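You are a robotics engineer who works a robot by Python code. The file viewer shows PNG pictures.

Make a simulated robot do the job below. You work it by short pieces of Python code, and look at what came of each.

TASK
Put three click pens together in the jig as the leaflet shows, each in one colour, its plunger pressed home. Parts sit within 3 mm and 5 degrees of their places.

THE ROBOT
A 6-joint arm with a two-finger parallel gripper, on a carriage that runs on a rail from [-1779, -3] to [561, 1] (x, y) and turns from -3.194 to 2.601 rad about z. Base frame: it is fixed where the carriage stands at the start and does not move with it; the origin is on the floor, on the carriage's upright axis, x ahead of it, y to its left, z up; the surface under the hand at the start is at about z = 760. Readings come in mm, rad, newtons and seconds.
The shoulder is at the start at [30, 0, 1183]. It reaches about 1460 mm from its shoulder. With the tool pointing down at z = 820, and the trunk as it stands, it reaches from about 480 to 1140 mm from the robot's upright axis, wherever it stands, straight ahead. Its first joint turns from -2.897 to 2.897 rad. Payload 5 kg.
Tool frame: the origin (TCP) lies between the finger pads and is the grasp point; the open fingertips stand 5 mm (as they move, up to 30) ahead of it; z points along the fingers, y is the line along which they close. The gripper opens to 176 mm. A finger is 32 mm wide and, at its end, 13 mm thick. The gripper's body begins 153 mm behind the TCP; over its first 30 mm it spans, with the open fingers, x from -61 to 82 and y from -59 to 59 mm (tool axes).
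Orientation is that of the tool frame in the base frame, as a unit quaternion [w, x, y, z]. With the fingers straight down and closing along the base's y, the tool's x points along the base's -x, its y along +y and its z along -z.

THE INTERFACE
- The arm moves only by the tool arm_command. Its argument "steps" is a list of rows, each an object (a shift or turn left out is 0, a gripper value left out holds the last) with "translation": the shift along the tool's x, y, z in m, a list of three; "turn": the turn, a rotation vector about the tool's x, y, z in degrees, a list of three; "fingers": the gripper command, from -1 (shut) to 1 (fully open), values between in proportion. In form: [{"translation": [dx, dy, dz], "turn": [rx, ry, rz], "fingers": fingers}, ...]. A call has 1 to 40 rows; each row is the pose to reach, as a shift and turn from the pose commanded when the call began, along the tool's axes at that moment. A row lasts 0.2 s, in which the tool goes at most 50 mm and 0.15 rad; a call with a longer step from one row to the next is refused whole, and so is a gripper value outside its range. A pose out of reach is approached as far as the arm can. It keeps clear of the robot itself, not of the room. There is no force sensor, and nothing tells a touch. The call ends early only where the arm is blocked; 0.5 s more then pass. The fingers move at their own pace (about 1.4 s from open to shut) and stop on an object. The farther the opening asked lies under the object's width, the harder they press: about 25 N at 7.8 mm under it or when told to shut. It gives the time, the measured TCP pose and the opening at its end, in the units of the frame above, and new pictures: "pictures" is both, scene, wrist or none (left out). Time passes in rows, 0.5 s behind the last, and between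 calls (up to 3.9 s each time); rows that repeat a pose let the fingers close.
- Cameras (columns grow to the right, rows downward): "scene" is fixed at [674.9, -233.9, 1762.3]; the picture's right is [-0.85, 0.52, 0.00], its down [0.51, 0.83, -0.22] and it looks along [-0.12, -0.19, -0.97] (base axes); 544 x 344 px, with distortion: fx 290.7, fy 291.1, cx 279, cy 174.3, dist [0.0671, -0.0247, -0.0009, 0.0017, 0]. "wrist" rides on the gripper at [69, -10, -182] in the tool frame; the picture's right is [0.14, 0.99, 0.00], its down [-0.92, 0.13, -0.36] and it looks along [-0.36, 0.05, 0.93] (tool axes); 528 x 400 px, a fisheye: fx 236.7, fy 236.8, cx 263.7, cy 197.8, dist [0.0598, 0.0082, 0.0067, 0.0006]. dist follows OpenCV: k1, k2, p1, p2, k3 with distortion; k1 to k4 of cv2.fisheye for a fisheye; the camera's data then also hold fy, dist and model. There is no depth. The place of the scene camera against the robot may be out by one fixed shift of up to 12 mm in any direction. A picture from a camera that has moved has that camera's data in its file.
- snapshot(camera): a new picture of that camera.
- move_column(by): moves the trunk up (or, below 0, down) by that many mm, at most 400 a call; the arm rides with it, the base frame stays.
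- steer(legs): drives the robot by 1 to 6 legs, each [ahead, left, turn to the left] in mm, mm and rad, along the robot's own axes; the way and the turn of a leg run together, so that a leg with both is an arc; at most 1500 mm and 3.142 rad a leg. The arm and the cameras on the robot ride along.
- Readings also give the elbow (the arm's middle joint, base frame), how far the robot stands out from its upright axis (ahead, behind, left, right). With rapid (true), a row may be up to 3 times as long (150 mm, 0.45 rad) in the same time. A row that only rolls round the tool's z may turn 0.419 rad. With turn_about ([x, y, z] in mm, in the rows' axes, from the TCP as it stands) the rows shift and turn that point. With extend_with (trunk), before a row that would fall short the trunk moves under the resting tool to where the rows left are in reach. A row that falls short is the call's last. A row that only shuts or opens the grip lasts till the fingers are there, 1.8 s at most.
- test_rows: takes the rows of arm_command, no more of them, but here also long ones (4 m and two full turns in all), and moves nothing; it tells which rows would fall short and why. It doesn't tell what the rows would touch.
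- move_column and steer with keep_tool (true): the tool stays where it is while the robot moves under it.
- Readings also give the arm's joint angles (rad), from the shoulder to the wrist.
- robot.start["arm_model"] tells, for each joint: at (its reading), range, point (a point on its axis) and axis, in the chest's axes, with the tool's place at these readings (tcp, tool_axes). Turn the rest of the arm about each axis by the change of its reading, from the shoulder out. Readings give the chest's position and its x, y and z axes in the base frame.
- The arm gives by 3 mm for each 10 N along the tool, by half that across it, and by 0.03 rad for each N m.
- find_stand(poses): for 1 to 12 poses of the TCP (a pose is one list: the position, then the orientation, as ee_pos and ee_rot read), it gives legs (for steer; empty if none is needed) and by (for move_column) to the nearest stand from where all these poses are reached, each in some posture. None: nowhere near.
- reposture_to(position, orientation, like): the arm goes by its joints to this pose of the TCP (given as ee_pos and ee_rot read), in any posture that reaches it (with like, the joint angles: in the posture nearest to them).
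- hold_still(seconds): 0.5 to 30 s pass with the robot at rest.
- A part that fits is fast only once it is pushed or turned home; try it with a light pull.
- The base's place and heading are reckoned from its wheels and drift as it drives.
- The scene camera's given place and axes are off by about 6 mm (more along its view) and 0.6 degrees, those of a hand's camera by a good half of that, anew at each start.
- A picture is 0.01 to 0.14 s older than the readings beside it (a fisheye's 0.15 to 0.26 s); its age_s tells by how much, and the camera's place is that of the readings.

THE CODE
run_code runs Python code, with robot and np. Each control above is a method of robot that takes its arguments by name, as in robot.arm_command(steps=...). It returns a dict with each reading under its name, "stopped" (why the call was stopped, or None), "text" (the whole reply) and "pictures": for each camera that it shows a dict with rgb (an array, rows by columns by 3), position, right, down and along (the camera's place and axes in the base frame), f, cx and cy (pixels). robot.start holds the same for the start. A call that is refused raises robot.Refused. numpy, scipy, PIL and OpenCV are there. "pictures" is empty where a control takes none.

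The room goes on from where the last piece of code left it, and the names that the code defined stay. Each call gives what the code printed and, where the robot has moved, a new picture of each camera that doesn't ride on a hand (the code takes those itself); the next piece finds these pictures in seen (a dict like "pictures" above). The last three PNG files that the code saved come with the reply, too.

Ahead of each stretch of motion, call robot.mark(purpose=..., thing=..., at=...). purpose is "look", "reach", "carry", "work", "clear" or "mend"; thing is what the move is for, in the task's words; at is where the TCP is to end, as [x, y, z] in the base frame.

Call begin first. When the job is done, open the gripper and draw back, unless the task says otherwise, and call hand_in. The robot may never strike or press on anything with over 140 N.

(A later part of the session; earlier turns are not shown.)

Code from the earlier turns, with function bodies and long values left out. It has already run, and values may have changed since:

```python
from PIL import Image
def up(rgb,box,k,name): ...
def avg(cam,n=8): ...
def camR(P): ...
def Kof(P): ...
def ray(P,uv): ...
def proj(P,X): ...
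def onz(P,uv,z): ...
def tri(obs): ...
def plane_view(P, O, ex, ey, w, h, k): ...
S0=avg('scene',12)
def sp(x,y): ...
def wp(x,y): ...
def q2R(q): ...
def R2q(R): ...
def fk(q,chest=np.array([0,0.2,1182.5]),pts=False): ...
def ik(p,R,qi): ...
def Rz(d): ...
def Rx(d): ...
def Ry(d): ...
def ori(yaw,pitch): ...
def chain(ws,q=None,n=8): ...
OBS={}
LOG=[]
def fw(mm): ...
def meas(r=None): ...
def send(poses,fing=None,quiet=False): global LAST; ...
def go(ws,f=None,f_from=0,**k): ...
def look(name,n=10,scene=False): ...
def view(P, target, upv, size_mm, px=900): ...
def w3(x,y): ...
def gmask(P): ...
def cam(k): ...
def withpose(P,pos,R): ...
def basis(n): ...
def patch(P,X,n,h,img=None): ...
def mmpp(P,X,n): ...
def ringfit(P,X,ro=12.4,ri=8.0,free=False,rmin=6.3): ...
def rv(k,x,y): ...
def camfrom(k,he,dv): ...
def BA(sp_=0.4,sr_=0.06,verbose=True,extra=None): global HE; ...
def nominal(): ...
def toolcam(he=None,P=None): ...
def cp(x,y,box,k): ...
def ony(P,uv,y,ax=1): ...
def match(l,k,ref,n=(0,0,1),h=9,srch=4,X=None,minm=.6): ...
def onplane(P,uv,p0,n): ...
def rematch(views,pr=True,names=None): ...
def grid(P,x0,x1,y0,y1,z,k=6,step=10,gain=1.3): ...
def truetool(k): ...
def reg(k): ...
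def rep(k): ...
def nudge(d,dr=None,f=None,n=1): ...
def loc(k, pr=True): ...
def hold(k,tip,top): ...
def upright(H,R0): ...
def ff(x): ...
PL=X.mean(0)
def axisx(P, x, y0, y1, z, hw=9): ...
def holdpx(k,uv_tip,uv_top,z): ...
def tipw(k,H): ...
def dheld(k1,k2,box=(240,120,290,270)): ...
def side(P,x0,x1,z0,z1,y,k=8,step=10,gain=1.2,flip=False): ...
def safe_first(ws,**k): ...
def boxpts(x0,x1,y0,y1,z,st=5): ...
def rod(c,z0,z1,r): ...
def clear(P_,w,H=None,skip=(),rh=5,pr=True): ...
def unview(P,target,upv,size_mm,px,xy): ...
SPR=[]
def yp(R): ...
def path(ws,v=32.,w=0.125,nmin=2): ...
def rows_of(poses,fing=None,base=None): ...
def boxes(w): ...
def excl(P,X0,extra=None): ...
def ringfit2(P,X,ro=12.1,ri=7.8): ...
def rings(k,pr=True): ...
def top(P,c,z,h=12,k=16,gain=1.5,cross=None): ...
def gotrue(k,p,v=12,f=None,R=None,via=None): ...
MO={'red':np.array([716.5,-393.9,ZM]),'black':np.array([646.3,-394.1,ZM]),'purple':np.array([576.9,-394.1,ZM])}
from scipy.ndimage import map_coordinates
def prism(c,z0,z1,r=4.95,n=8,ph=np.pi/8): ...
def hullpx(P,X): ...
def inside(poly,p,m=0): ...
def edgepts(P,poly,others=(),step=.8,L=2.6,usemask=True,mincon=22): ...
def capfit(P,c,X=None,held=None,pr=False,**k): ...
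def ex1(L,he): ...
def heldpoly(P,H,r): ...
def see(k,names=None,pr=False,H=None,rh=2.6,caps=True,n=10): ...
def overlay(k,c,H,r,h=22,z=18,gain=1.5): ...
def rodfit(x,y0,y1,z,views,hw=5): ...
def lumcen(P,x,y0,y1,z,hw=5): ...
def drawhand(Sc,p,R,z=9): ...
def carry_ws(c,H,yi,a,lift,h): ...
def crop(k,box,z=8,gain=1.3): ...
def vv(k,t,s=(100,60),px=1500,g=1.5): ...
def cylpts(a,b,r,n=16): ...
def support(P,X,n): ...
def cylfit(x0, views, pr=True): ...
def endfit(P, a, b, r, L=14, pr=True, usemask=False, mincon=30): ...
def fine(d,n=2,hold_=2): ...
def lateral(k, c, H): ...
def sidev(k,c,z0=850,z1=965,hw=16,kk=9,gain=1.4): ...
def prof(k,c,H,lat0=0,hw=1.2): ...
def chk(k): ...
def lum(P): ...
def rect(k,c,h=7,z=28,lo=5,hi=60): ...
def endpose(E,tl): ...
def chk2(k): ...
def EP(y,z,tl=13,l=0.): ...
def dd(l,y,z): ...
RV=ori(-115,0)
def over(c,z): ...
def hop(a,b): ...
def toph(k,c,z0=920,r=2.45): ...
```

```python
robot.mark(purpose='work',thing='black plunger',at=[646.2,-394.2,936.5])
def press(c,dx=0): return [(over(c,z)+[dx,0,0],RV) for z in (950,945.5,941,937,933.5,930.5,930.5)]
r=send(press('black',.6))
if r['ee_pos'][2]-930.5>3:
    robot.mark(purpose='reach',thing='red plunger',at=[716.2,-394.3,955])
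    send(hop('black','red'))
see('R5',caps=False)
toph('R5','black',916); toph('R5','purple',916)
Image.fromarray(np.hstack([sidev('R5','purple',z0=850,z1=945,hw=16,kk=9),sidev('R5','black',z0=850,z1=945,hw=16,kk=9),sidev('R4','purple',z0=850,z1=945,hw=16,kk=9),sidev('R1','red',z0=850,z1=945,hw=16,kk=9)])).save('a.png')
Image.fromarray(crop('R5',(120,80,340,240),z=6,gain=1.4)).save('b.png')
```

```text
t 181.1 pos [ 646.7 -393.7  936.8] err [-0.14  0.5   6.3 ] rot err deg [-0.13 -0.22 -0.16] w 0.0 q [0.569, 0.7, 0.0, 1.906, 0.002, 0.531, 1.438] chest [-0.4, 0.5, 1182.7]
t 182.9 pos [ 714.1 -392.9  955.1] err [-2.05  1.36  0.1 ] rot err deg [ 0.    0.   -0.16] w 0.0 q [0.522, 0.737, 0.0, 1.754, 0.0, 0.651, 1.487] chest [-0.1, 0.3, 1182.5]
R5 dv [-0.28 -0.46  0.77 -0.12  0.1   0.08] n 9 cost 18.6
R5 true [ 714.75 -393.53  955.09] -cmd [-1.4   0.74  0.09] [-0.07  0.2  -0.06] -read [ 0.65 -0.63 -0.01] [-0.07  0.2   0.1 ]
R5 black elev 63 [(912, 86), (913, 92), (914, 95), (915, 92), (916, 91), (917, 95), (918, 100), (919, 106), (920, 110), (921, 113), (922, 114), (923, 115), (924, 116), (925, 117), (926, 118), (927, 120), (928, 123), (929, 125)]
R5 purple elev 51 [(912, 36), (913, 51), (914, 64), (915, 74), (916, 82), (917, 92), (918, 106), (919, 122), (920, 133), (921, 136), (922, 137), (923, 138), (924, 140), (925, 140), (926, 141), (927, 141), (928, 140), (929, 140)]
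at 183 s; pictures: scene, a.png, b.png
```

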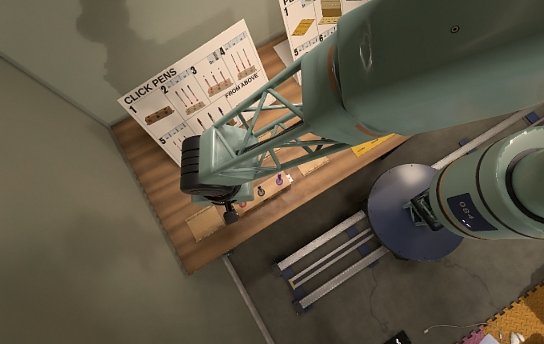

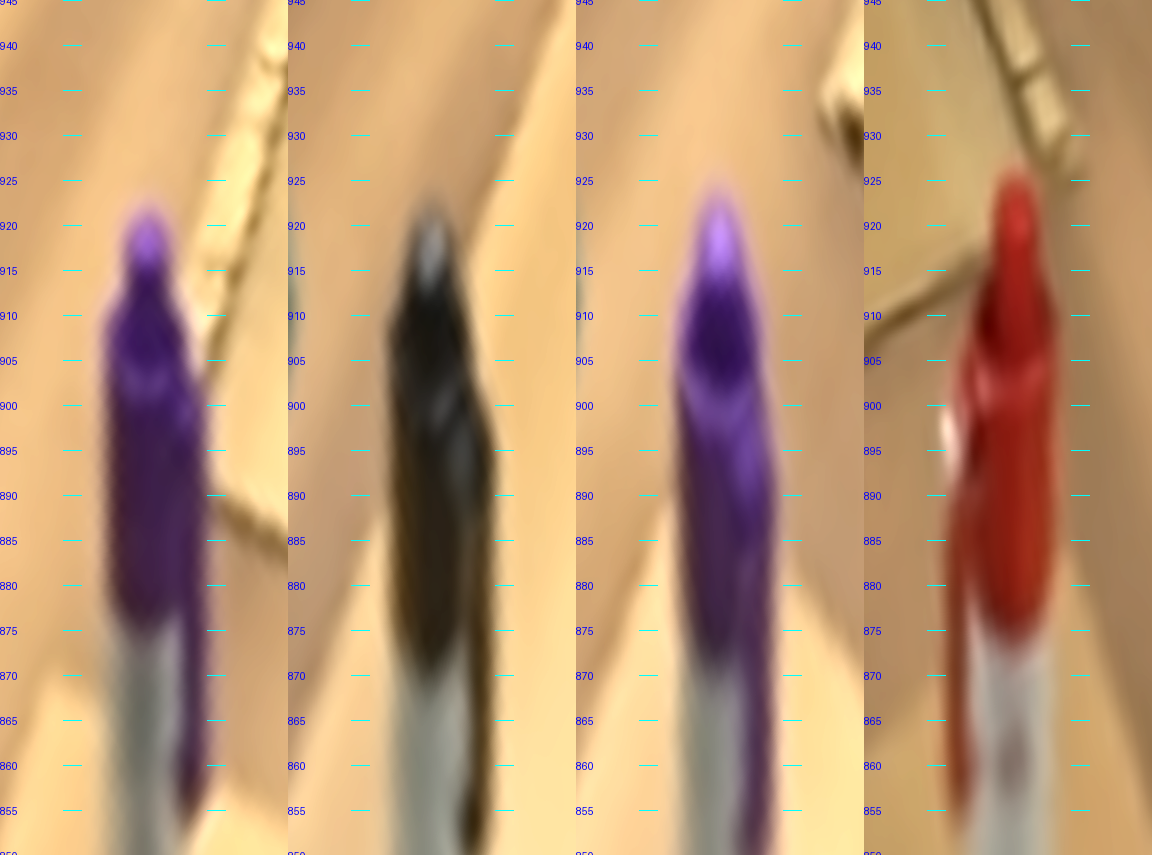

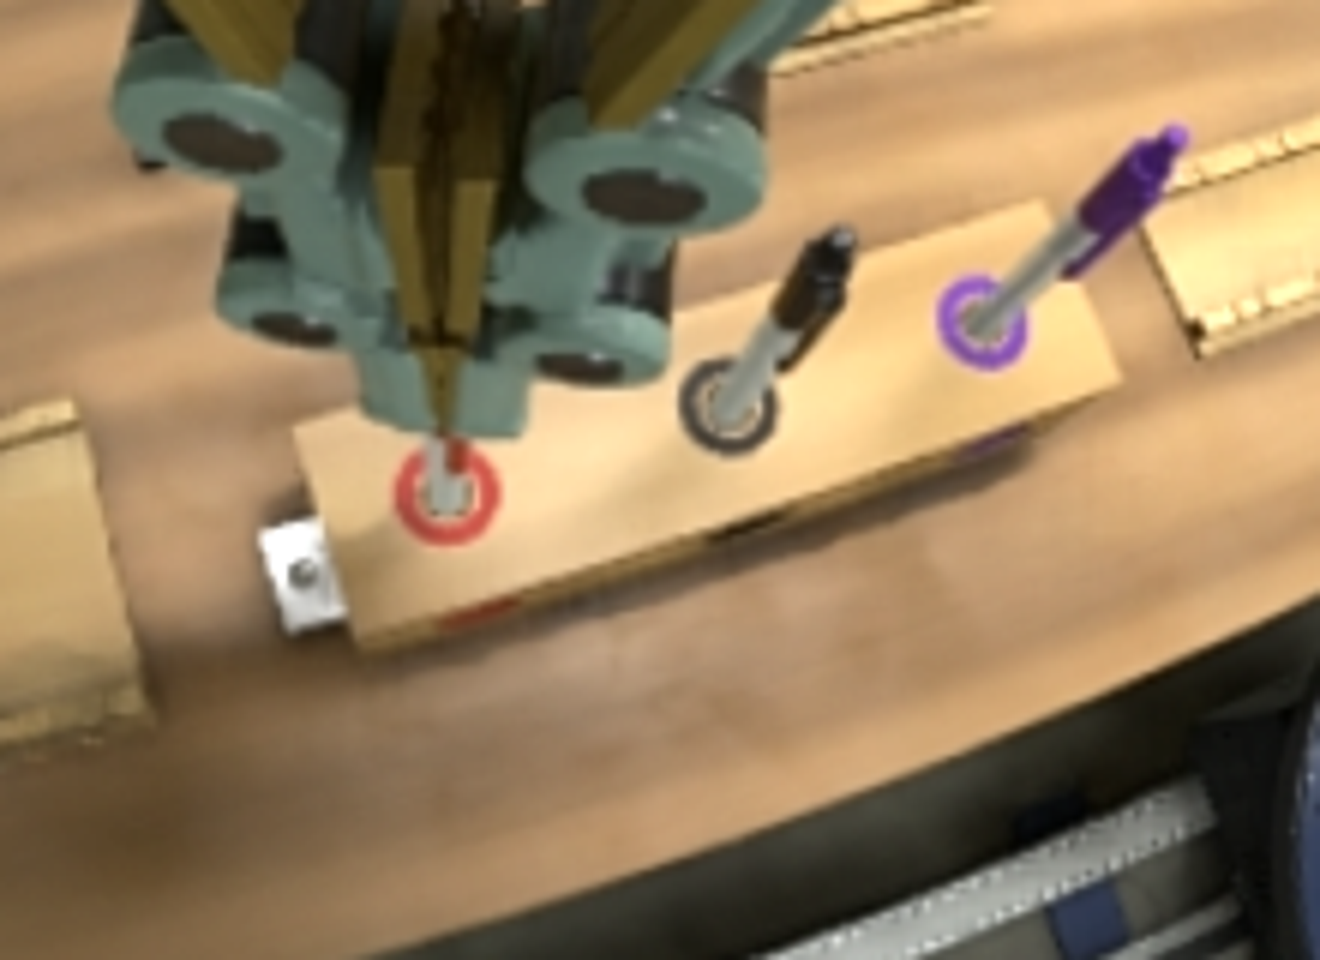

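```python
robot.mark(purpose='work',thing='red plunger',at=[716.2,-394.3,936.5])
r=send(press('red',.6))
ws=[(over('red',962),RV,14),(np.array([708,-375,992.]),ori(-113,-16)),(np.array([680,-325,990.]),ori(-110,-50))]
P_=path(ws)
for p,R in P_: print(p.round(1),yp(R).round(0))
cl_=clear(P_[4:],176); tx=robot.test_rows(steps=rows_of(P_))['text']; print(tx)
if r['ee_pos'][2]-930.5>3 and 'every row' in tx and all(v[0]>12 for v in cl_.values()):
    robot.mark(purpose='clear',thing='click pens',at=[680,-325,990])
    send(P_,[-1 if i<4 else 1 for i in range(len(P_))])
```

```text
t 184.5 pos [ 717.2 -393.8  937.3] err [0.45 0.46 6.8 ] rot err deg [-0.04 -0.16 -0.16] w 0.0 q [0.52, 0.759, 0.0, 1.756, 0.0, 0.627, 1.487] chest [-0.1, 0.3, 1183.1]
[ 716.7 -394.3  936.1] [-115.    0.]
[ 716.6 -394.3  947.4] [-115.    0.]
[ 716.2 -394.3  959.6] [-115.    0.]
[ 714.8 -391.2  973.5] [-115.   -3.]
[ 711.1 -382.2  987.5] [-114.  -10.]
[ 707.1 -373.1  992. ] [-113.  -17.]
[ 702.9 -364.6  992. ] [-112.  -24.]
[ 698.2 -355.8  991.9] [-112.  -30.]
[ 693.1 -346.6  991.6] [-111.  -36.]
[ 687.4 -337.   991. ] [-111.  -43.]
[ 682.2 -328.6  990.4] [-110.  -48.]
[ 680. -325.  990.] [-110.  -50.]
8 rows; clearances {'red': (37.0, 0, 'box0'), 'black': (42.5, 0, 'box0')}
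every row is in reach
t 187.5 pos [ 680.4 -324.1  990.8] err [0.4 0.9 0.8] rot err deg [ 0.21 -0.04 -0.04] w 175.9 q [0.115, 0.792, 0.0, 1.892, -1.033, 1.045, 2.621] chest [0.4, 1.1, 1182.0]
at 188 s; pictures: scene
```

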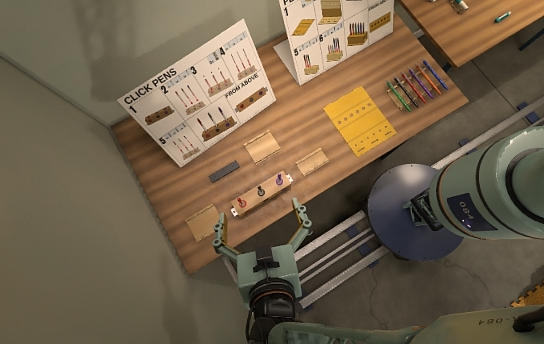

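```python
see('R6',caps=False)
for c in ('red','black','purple'): toph('R6',c,916)
Image.fromarray(np.hstack([sidev('R6',c,z0=800,z1=930,hw=14,kk=8) for c in ('red','black','purple')]+[sidev('Q22',c,z0=800,z1=930,hw=14,kk=8) for c in ('red','black','purple')])).save('a.png')
Image.fromarray(np.clip(OBS['R6']['rgb']*1.25,0,255).astype(np.uint8)).resize((1584,1200),Image.BICUBIC).rotate(180).save('b.png')
sc=robot.snapshot(camera='scene')['pictures']['scene']['rgb']
Image.fromarray(np.vstack([np.array(Image.fromarray(np.clip(x*1.3,0,255).astype(np.uint8)).crop((100,10,480,280)).resize((950,675),Image.BICUBIC)) for x in (robot.start['pictures']['scene']['rgb'],sc)])).save('c.png')
```

```text
R6 dv [ 0.15 -0.07  0.84 -0.06  0.04  0.17] n 23 cost 31.2
R6 true [ 680.6  -323.95  990.89] -cmd [0.6  1.05 0.89] [ 0.19 -0.12  0.14] -read [0.2  0.15 0.09] [-0.02 -0.08  0.19]
R6 red elev 29 [(912, 28), (913, 28), (914, 29), (915, 34), (916, 45), (917, 64), (918, 100), (919, 147), (920, 182), (921, 189), (922, 190), (923, 191), (924, 182), (925, 155), (926, 111), (927, 87), (928, 77), (929, 78)]
R6 black elev 28 [(912, 21), (913, 21), (914, 25), (915, 30), (916, 46), (917, 78), (918, 124), (919, 179), (920, 200), (921, 205), (922, 205), (923, 205), (924, 205), (925, 206), (926, 206), (927, 207), (928, 207), (929, 208)]
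R6 purple elev 25 [(912, 28), (913, 25), (914, 26), (915, 33), (916, 54), (917, 76), (918, 98), (919, 117), (920, 129), (921, 135), (922, 130), (923, 122), (924, 113), (925, 109), (926, 110), (927, 114), (928, 122), (929, 128)]
at 188 s; pictures: a.png, b.png, c.png
```

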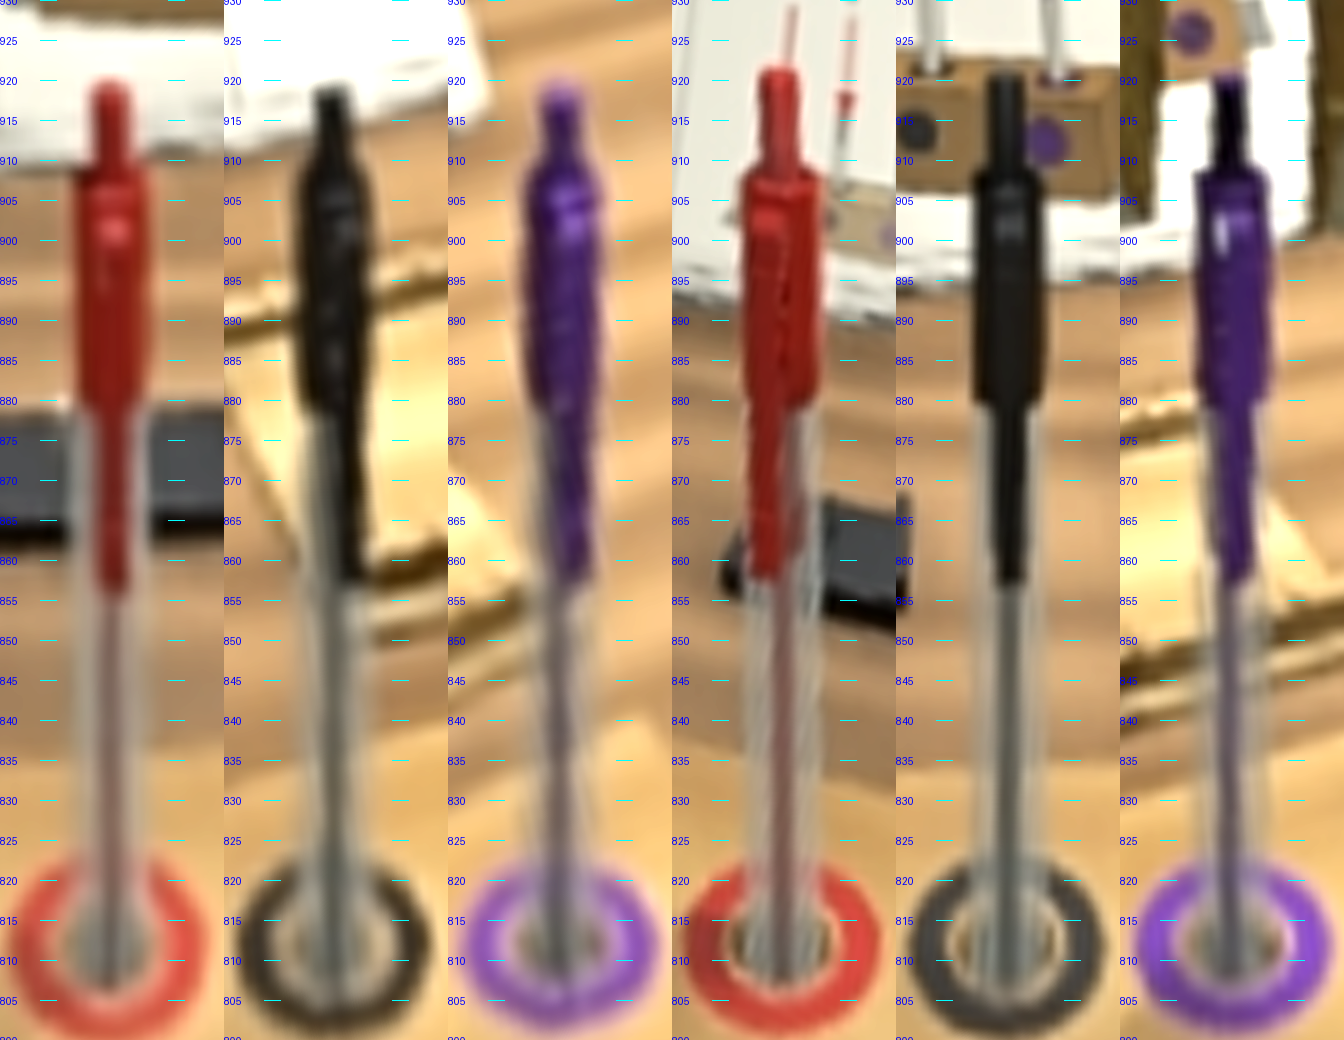

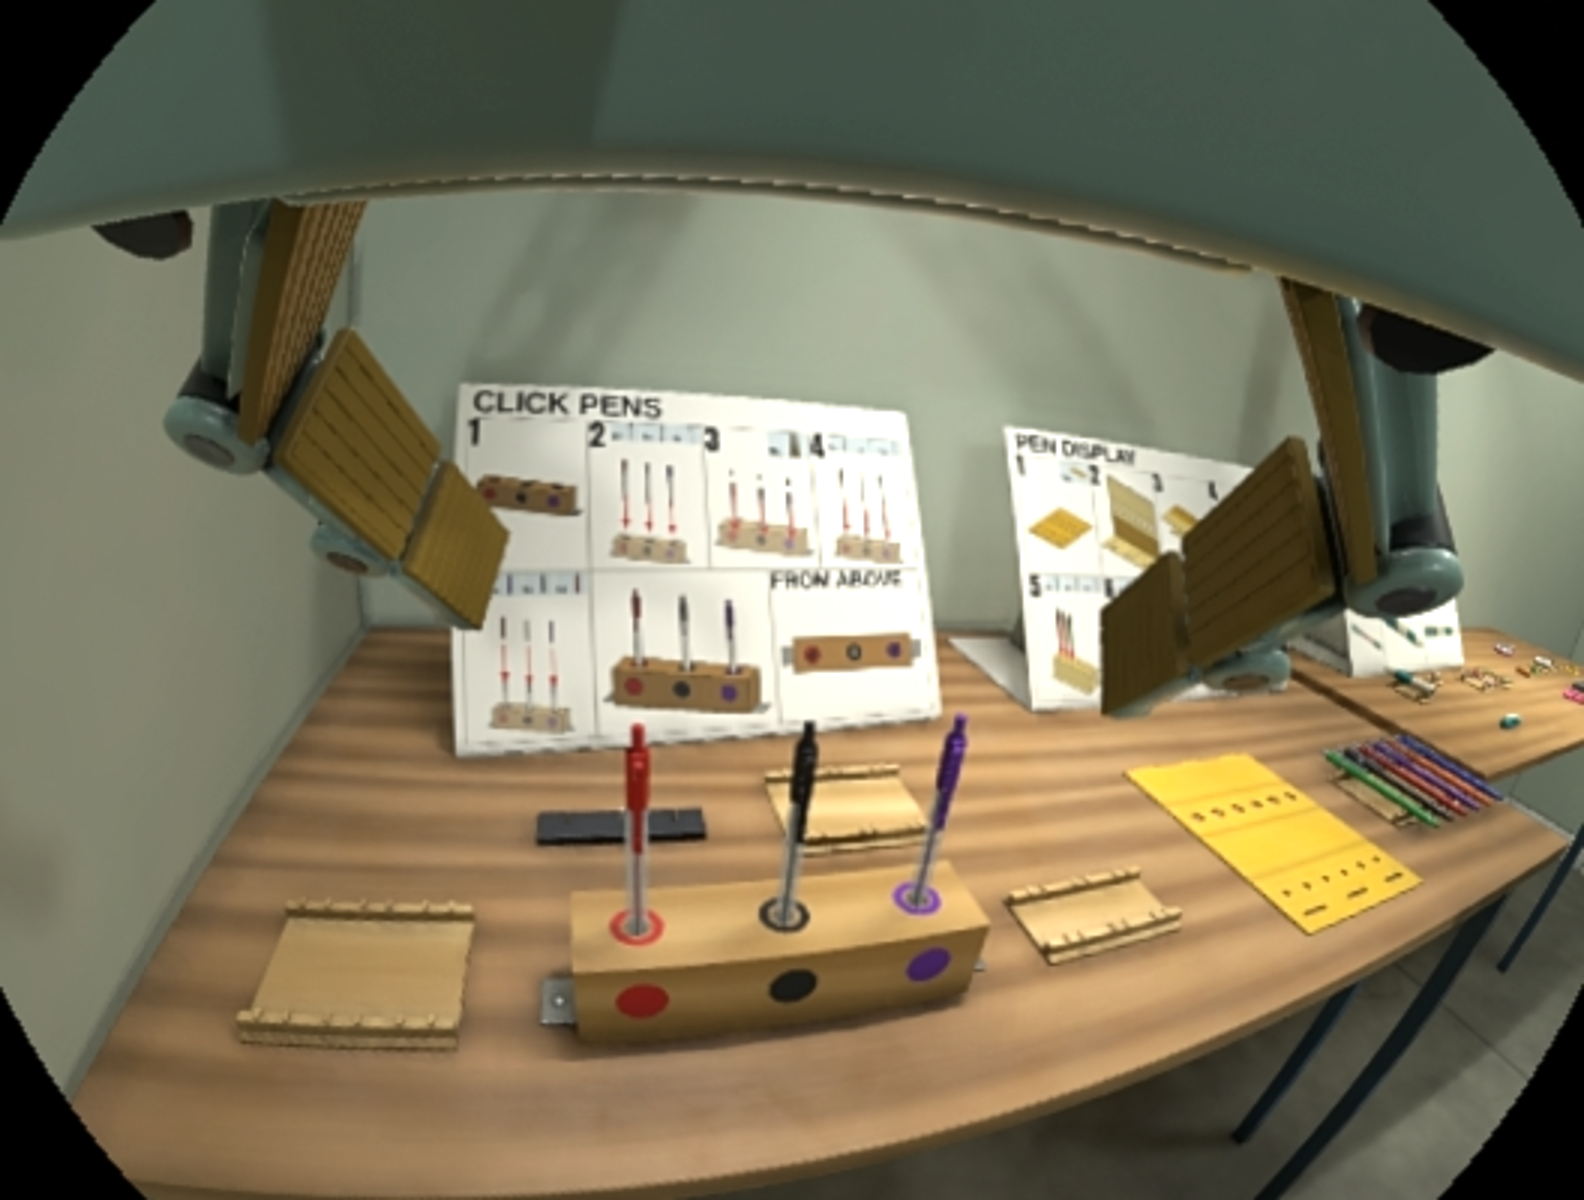

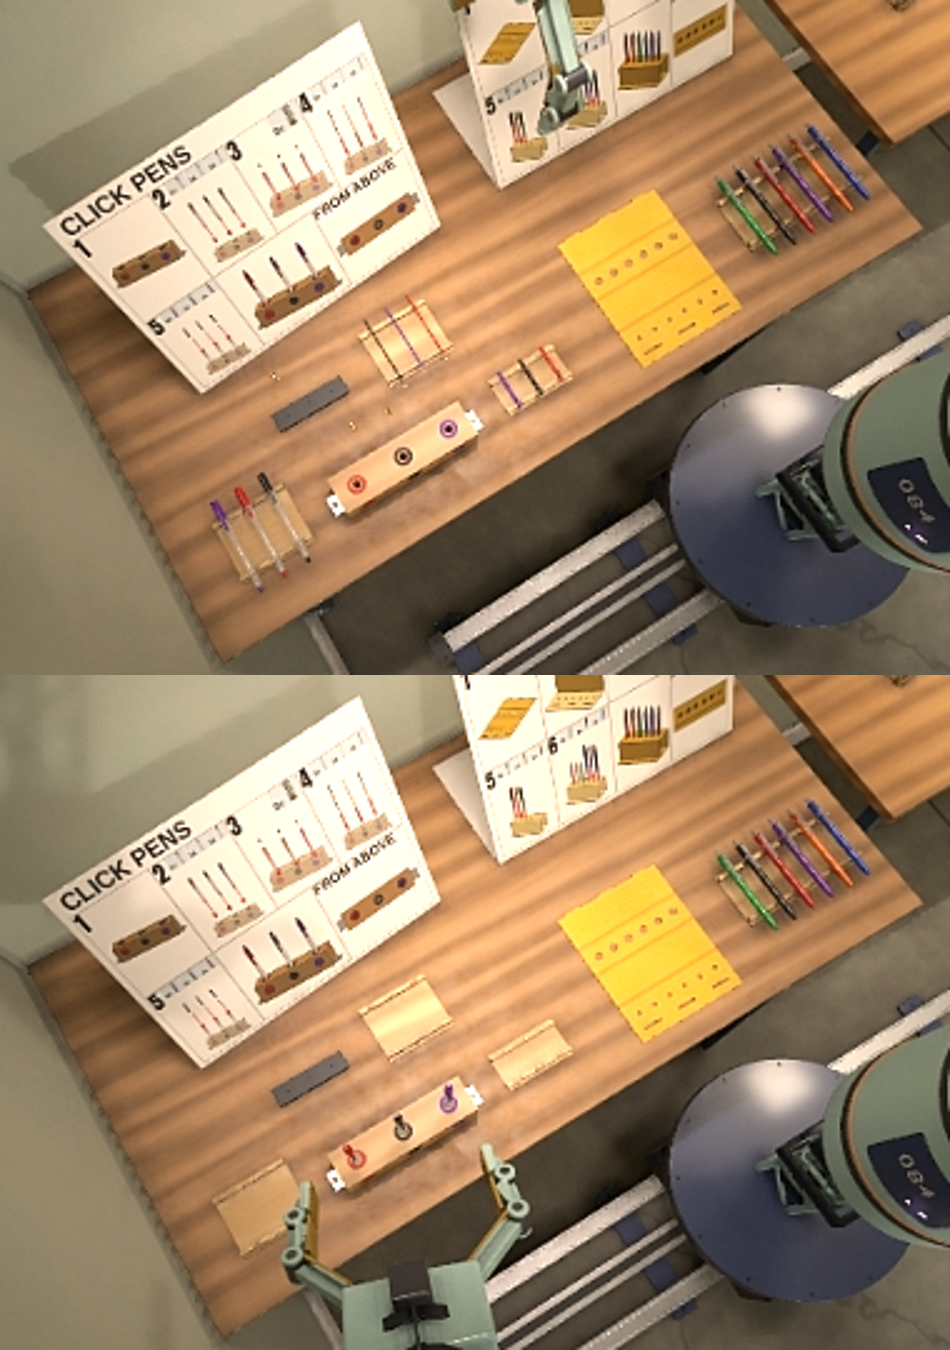

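```python
def cz(x): return np.array(Image.fromarray(np.clip(x*1.3,0,255).astype(np.uint8)).crop((190,135,290,200)).resize((700,455),Image.BICUBIC))
s0=S0['rgb'] if isinstance(S0,dict) else S0
Image.fromarray(np.vstack([np.hstack([cz(robot.start['pictures']['scene']['rgb']),cz(s0)]),np.hstack([cz(sc),cz(robot.snapshot(camera='scene')['pictures']['scene']['rgb'])])])).save('a.png')
Image.fromarray(np.hstack([np.clip(plane_view(cam(k),np.array([800,-600,761.]),[-1,0,0],[0,1,0],280,220,2.5)*1.2,0,255).astype(np.uint8) for k in ('A','B')])).save('b.png')
```

```text
at 188 s; pictures: a.png, b.png
```

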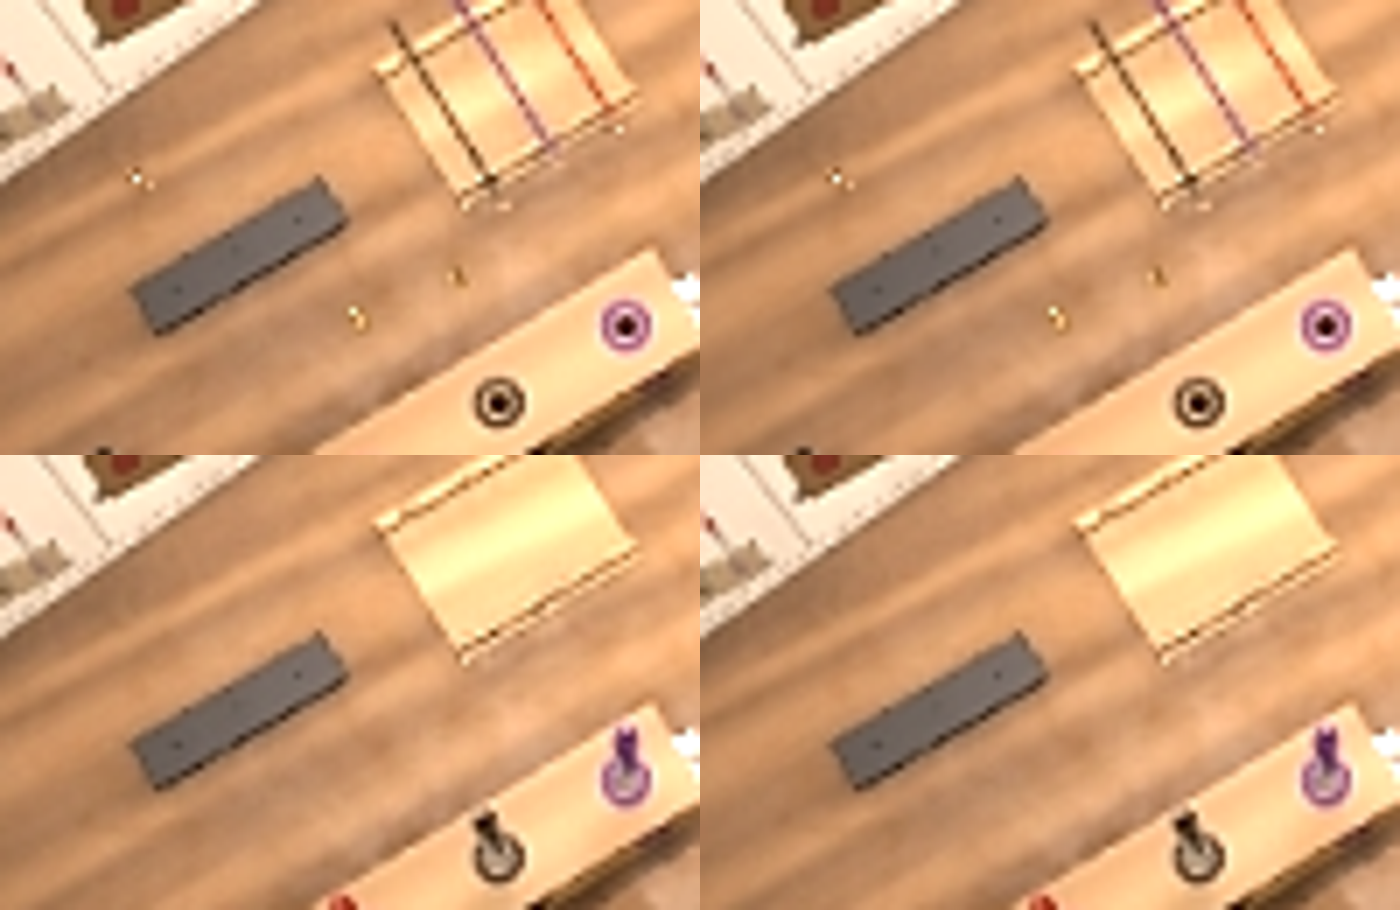

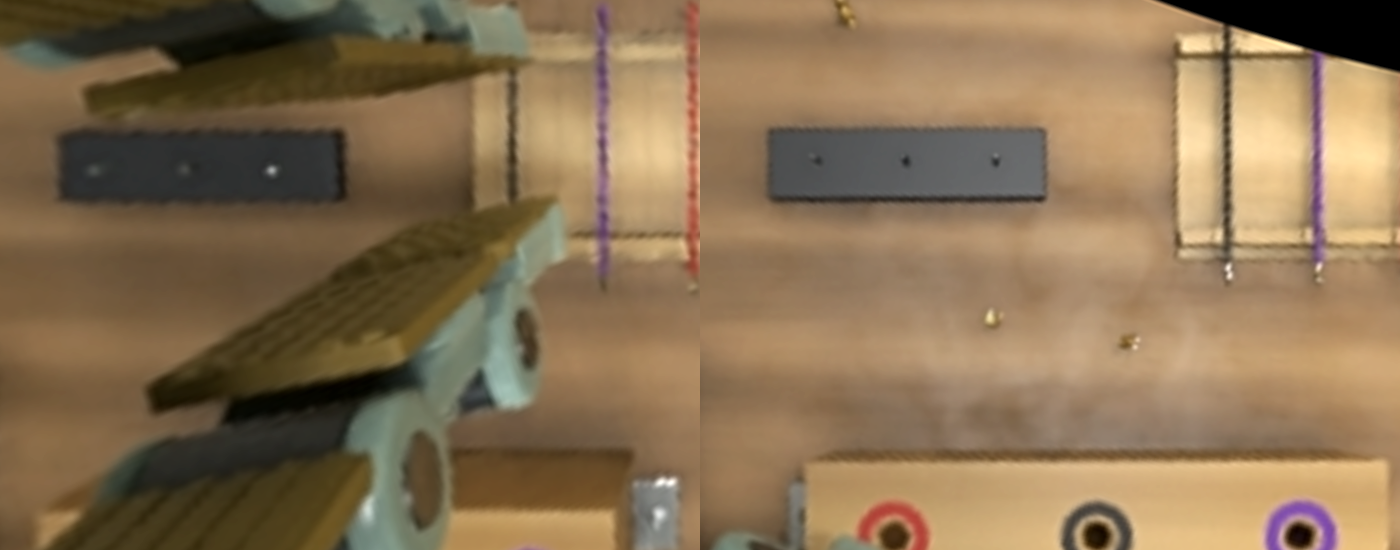

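```python
print(SPR)
for uv in ((209.6,160.4),(240.8,180.4),(255.3,174.4)): print(onz(robot.start['pictures']['scene'] if not isinstance(S0,dict) else S0,np.array(uv),770)[0].round(0))
print([l[0].round(0).tolist() for l in LOG if l[0][2]<800 and l[1][2,2]<-.99 and l[0][1]<-440])
```

```text
[array([ 740.4 , -592.12,  759.76,  784.63]), array([ 683.07, -471.6 ,  761.15,  785.04]), array([ 630.1 , -462.88,  759.31,  783.97])]
[ 738. -600.  770.]
[ 680. -480.  770.]
[ 626. -472.  770.]
[]
at 188 s; pictures: none, as the robot has not moved
```

Request:
hand_in()

```text
Handed in.
```

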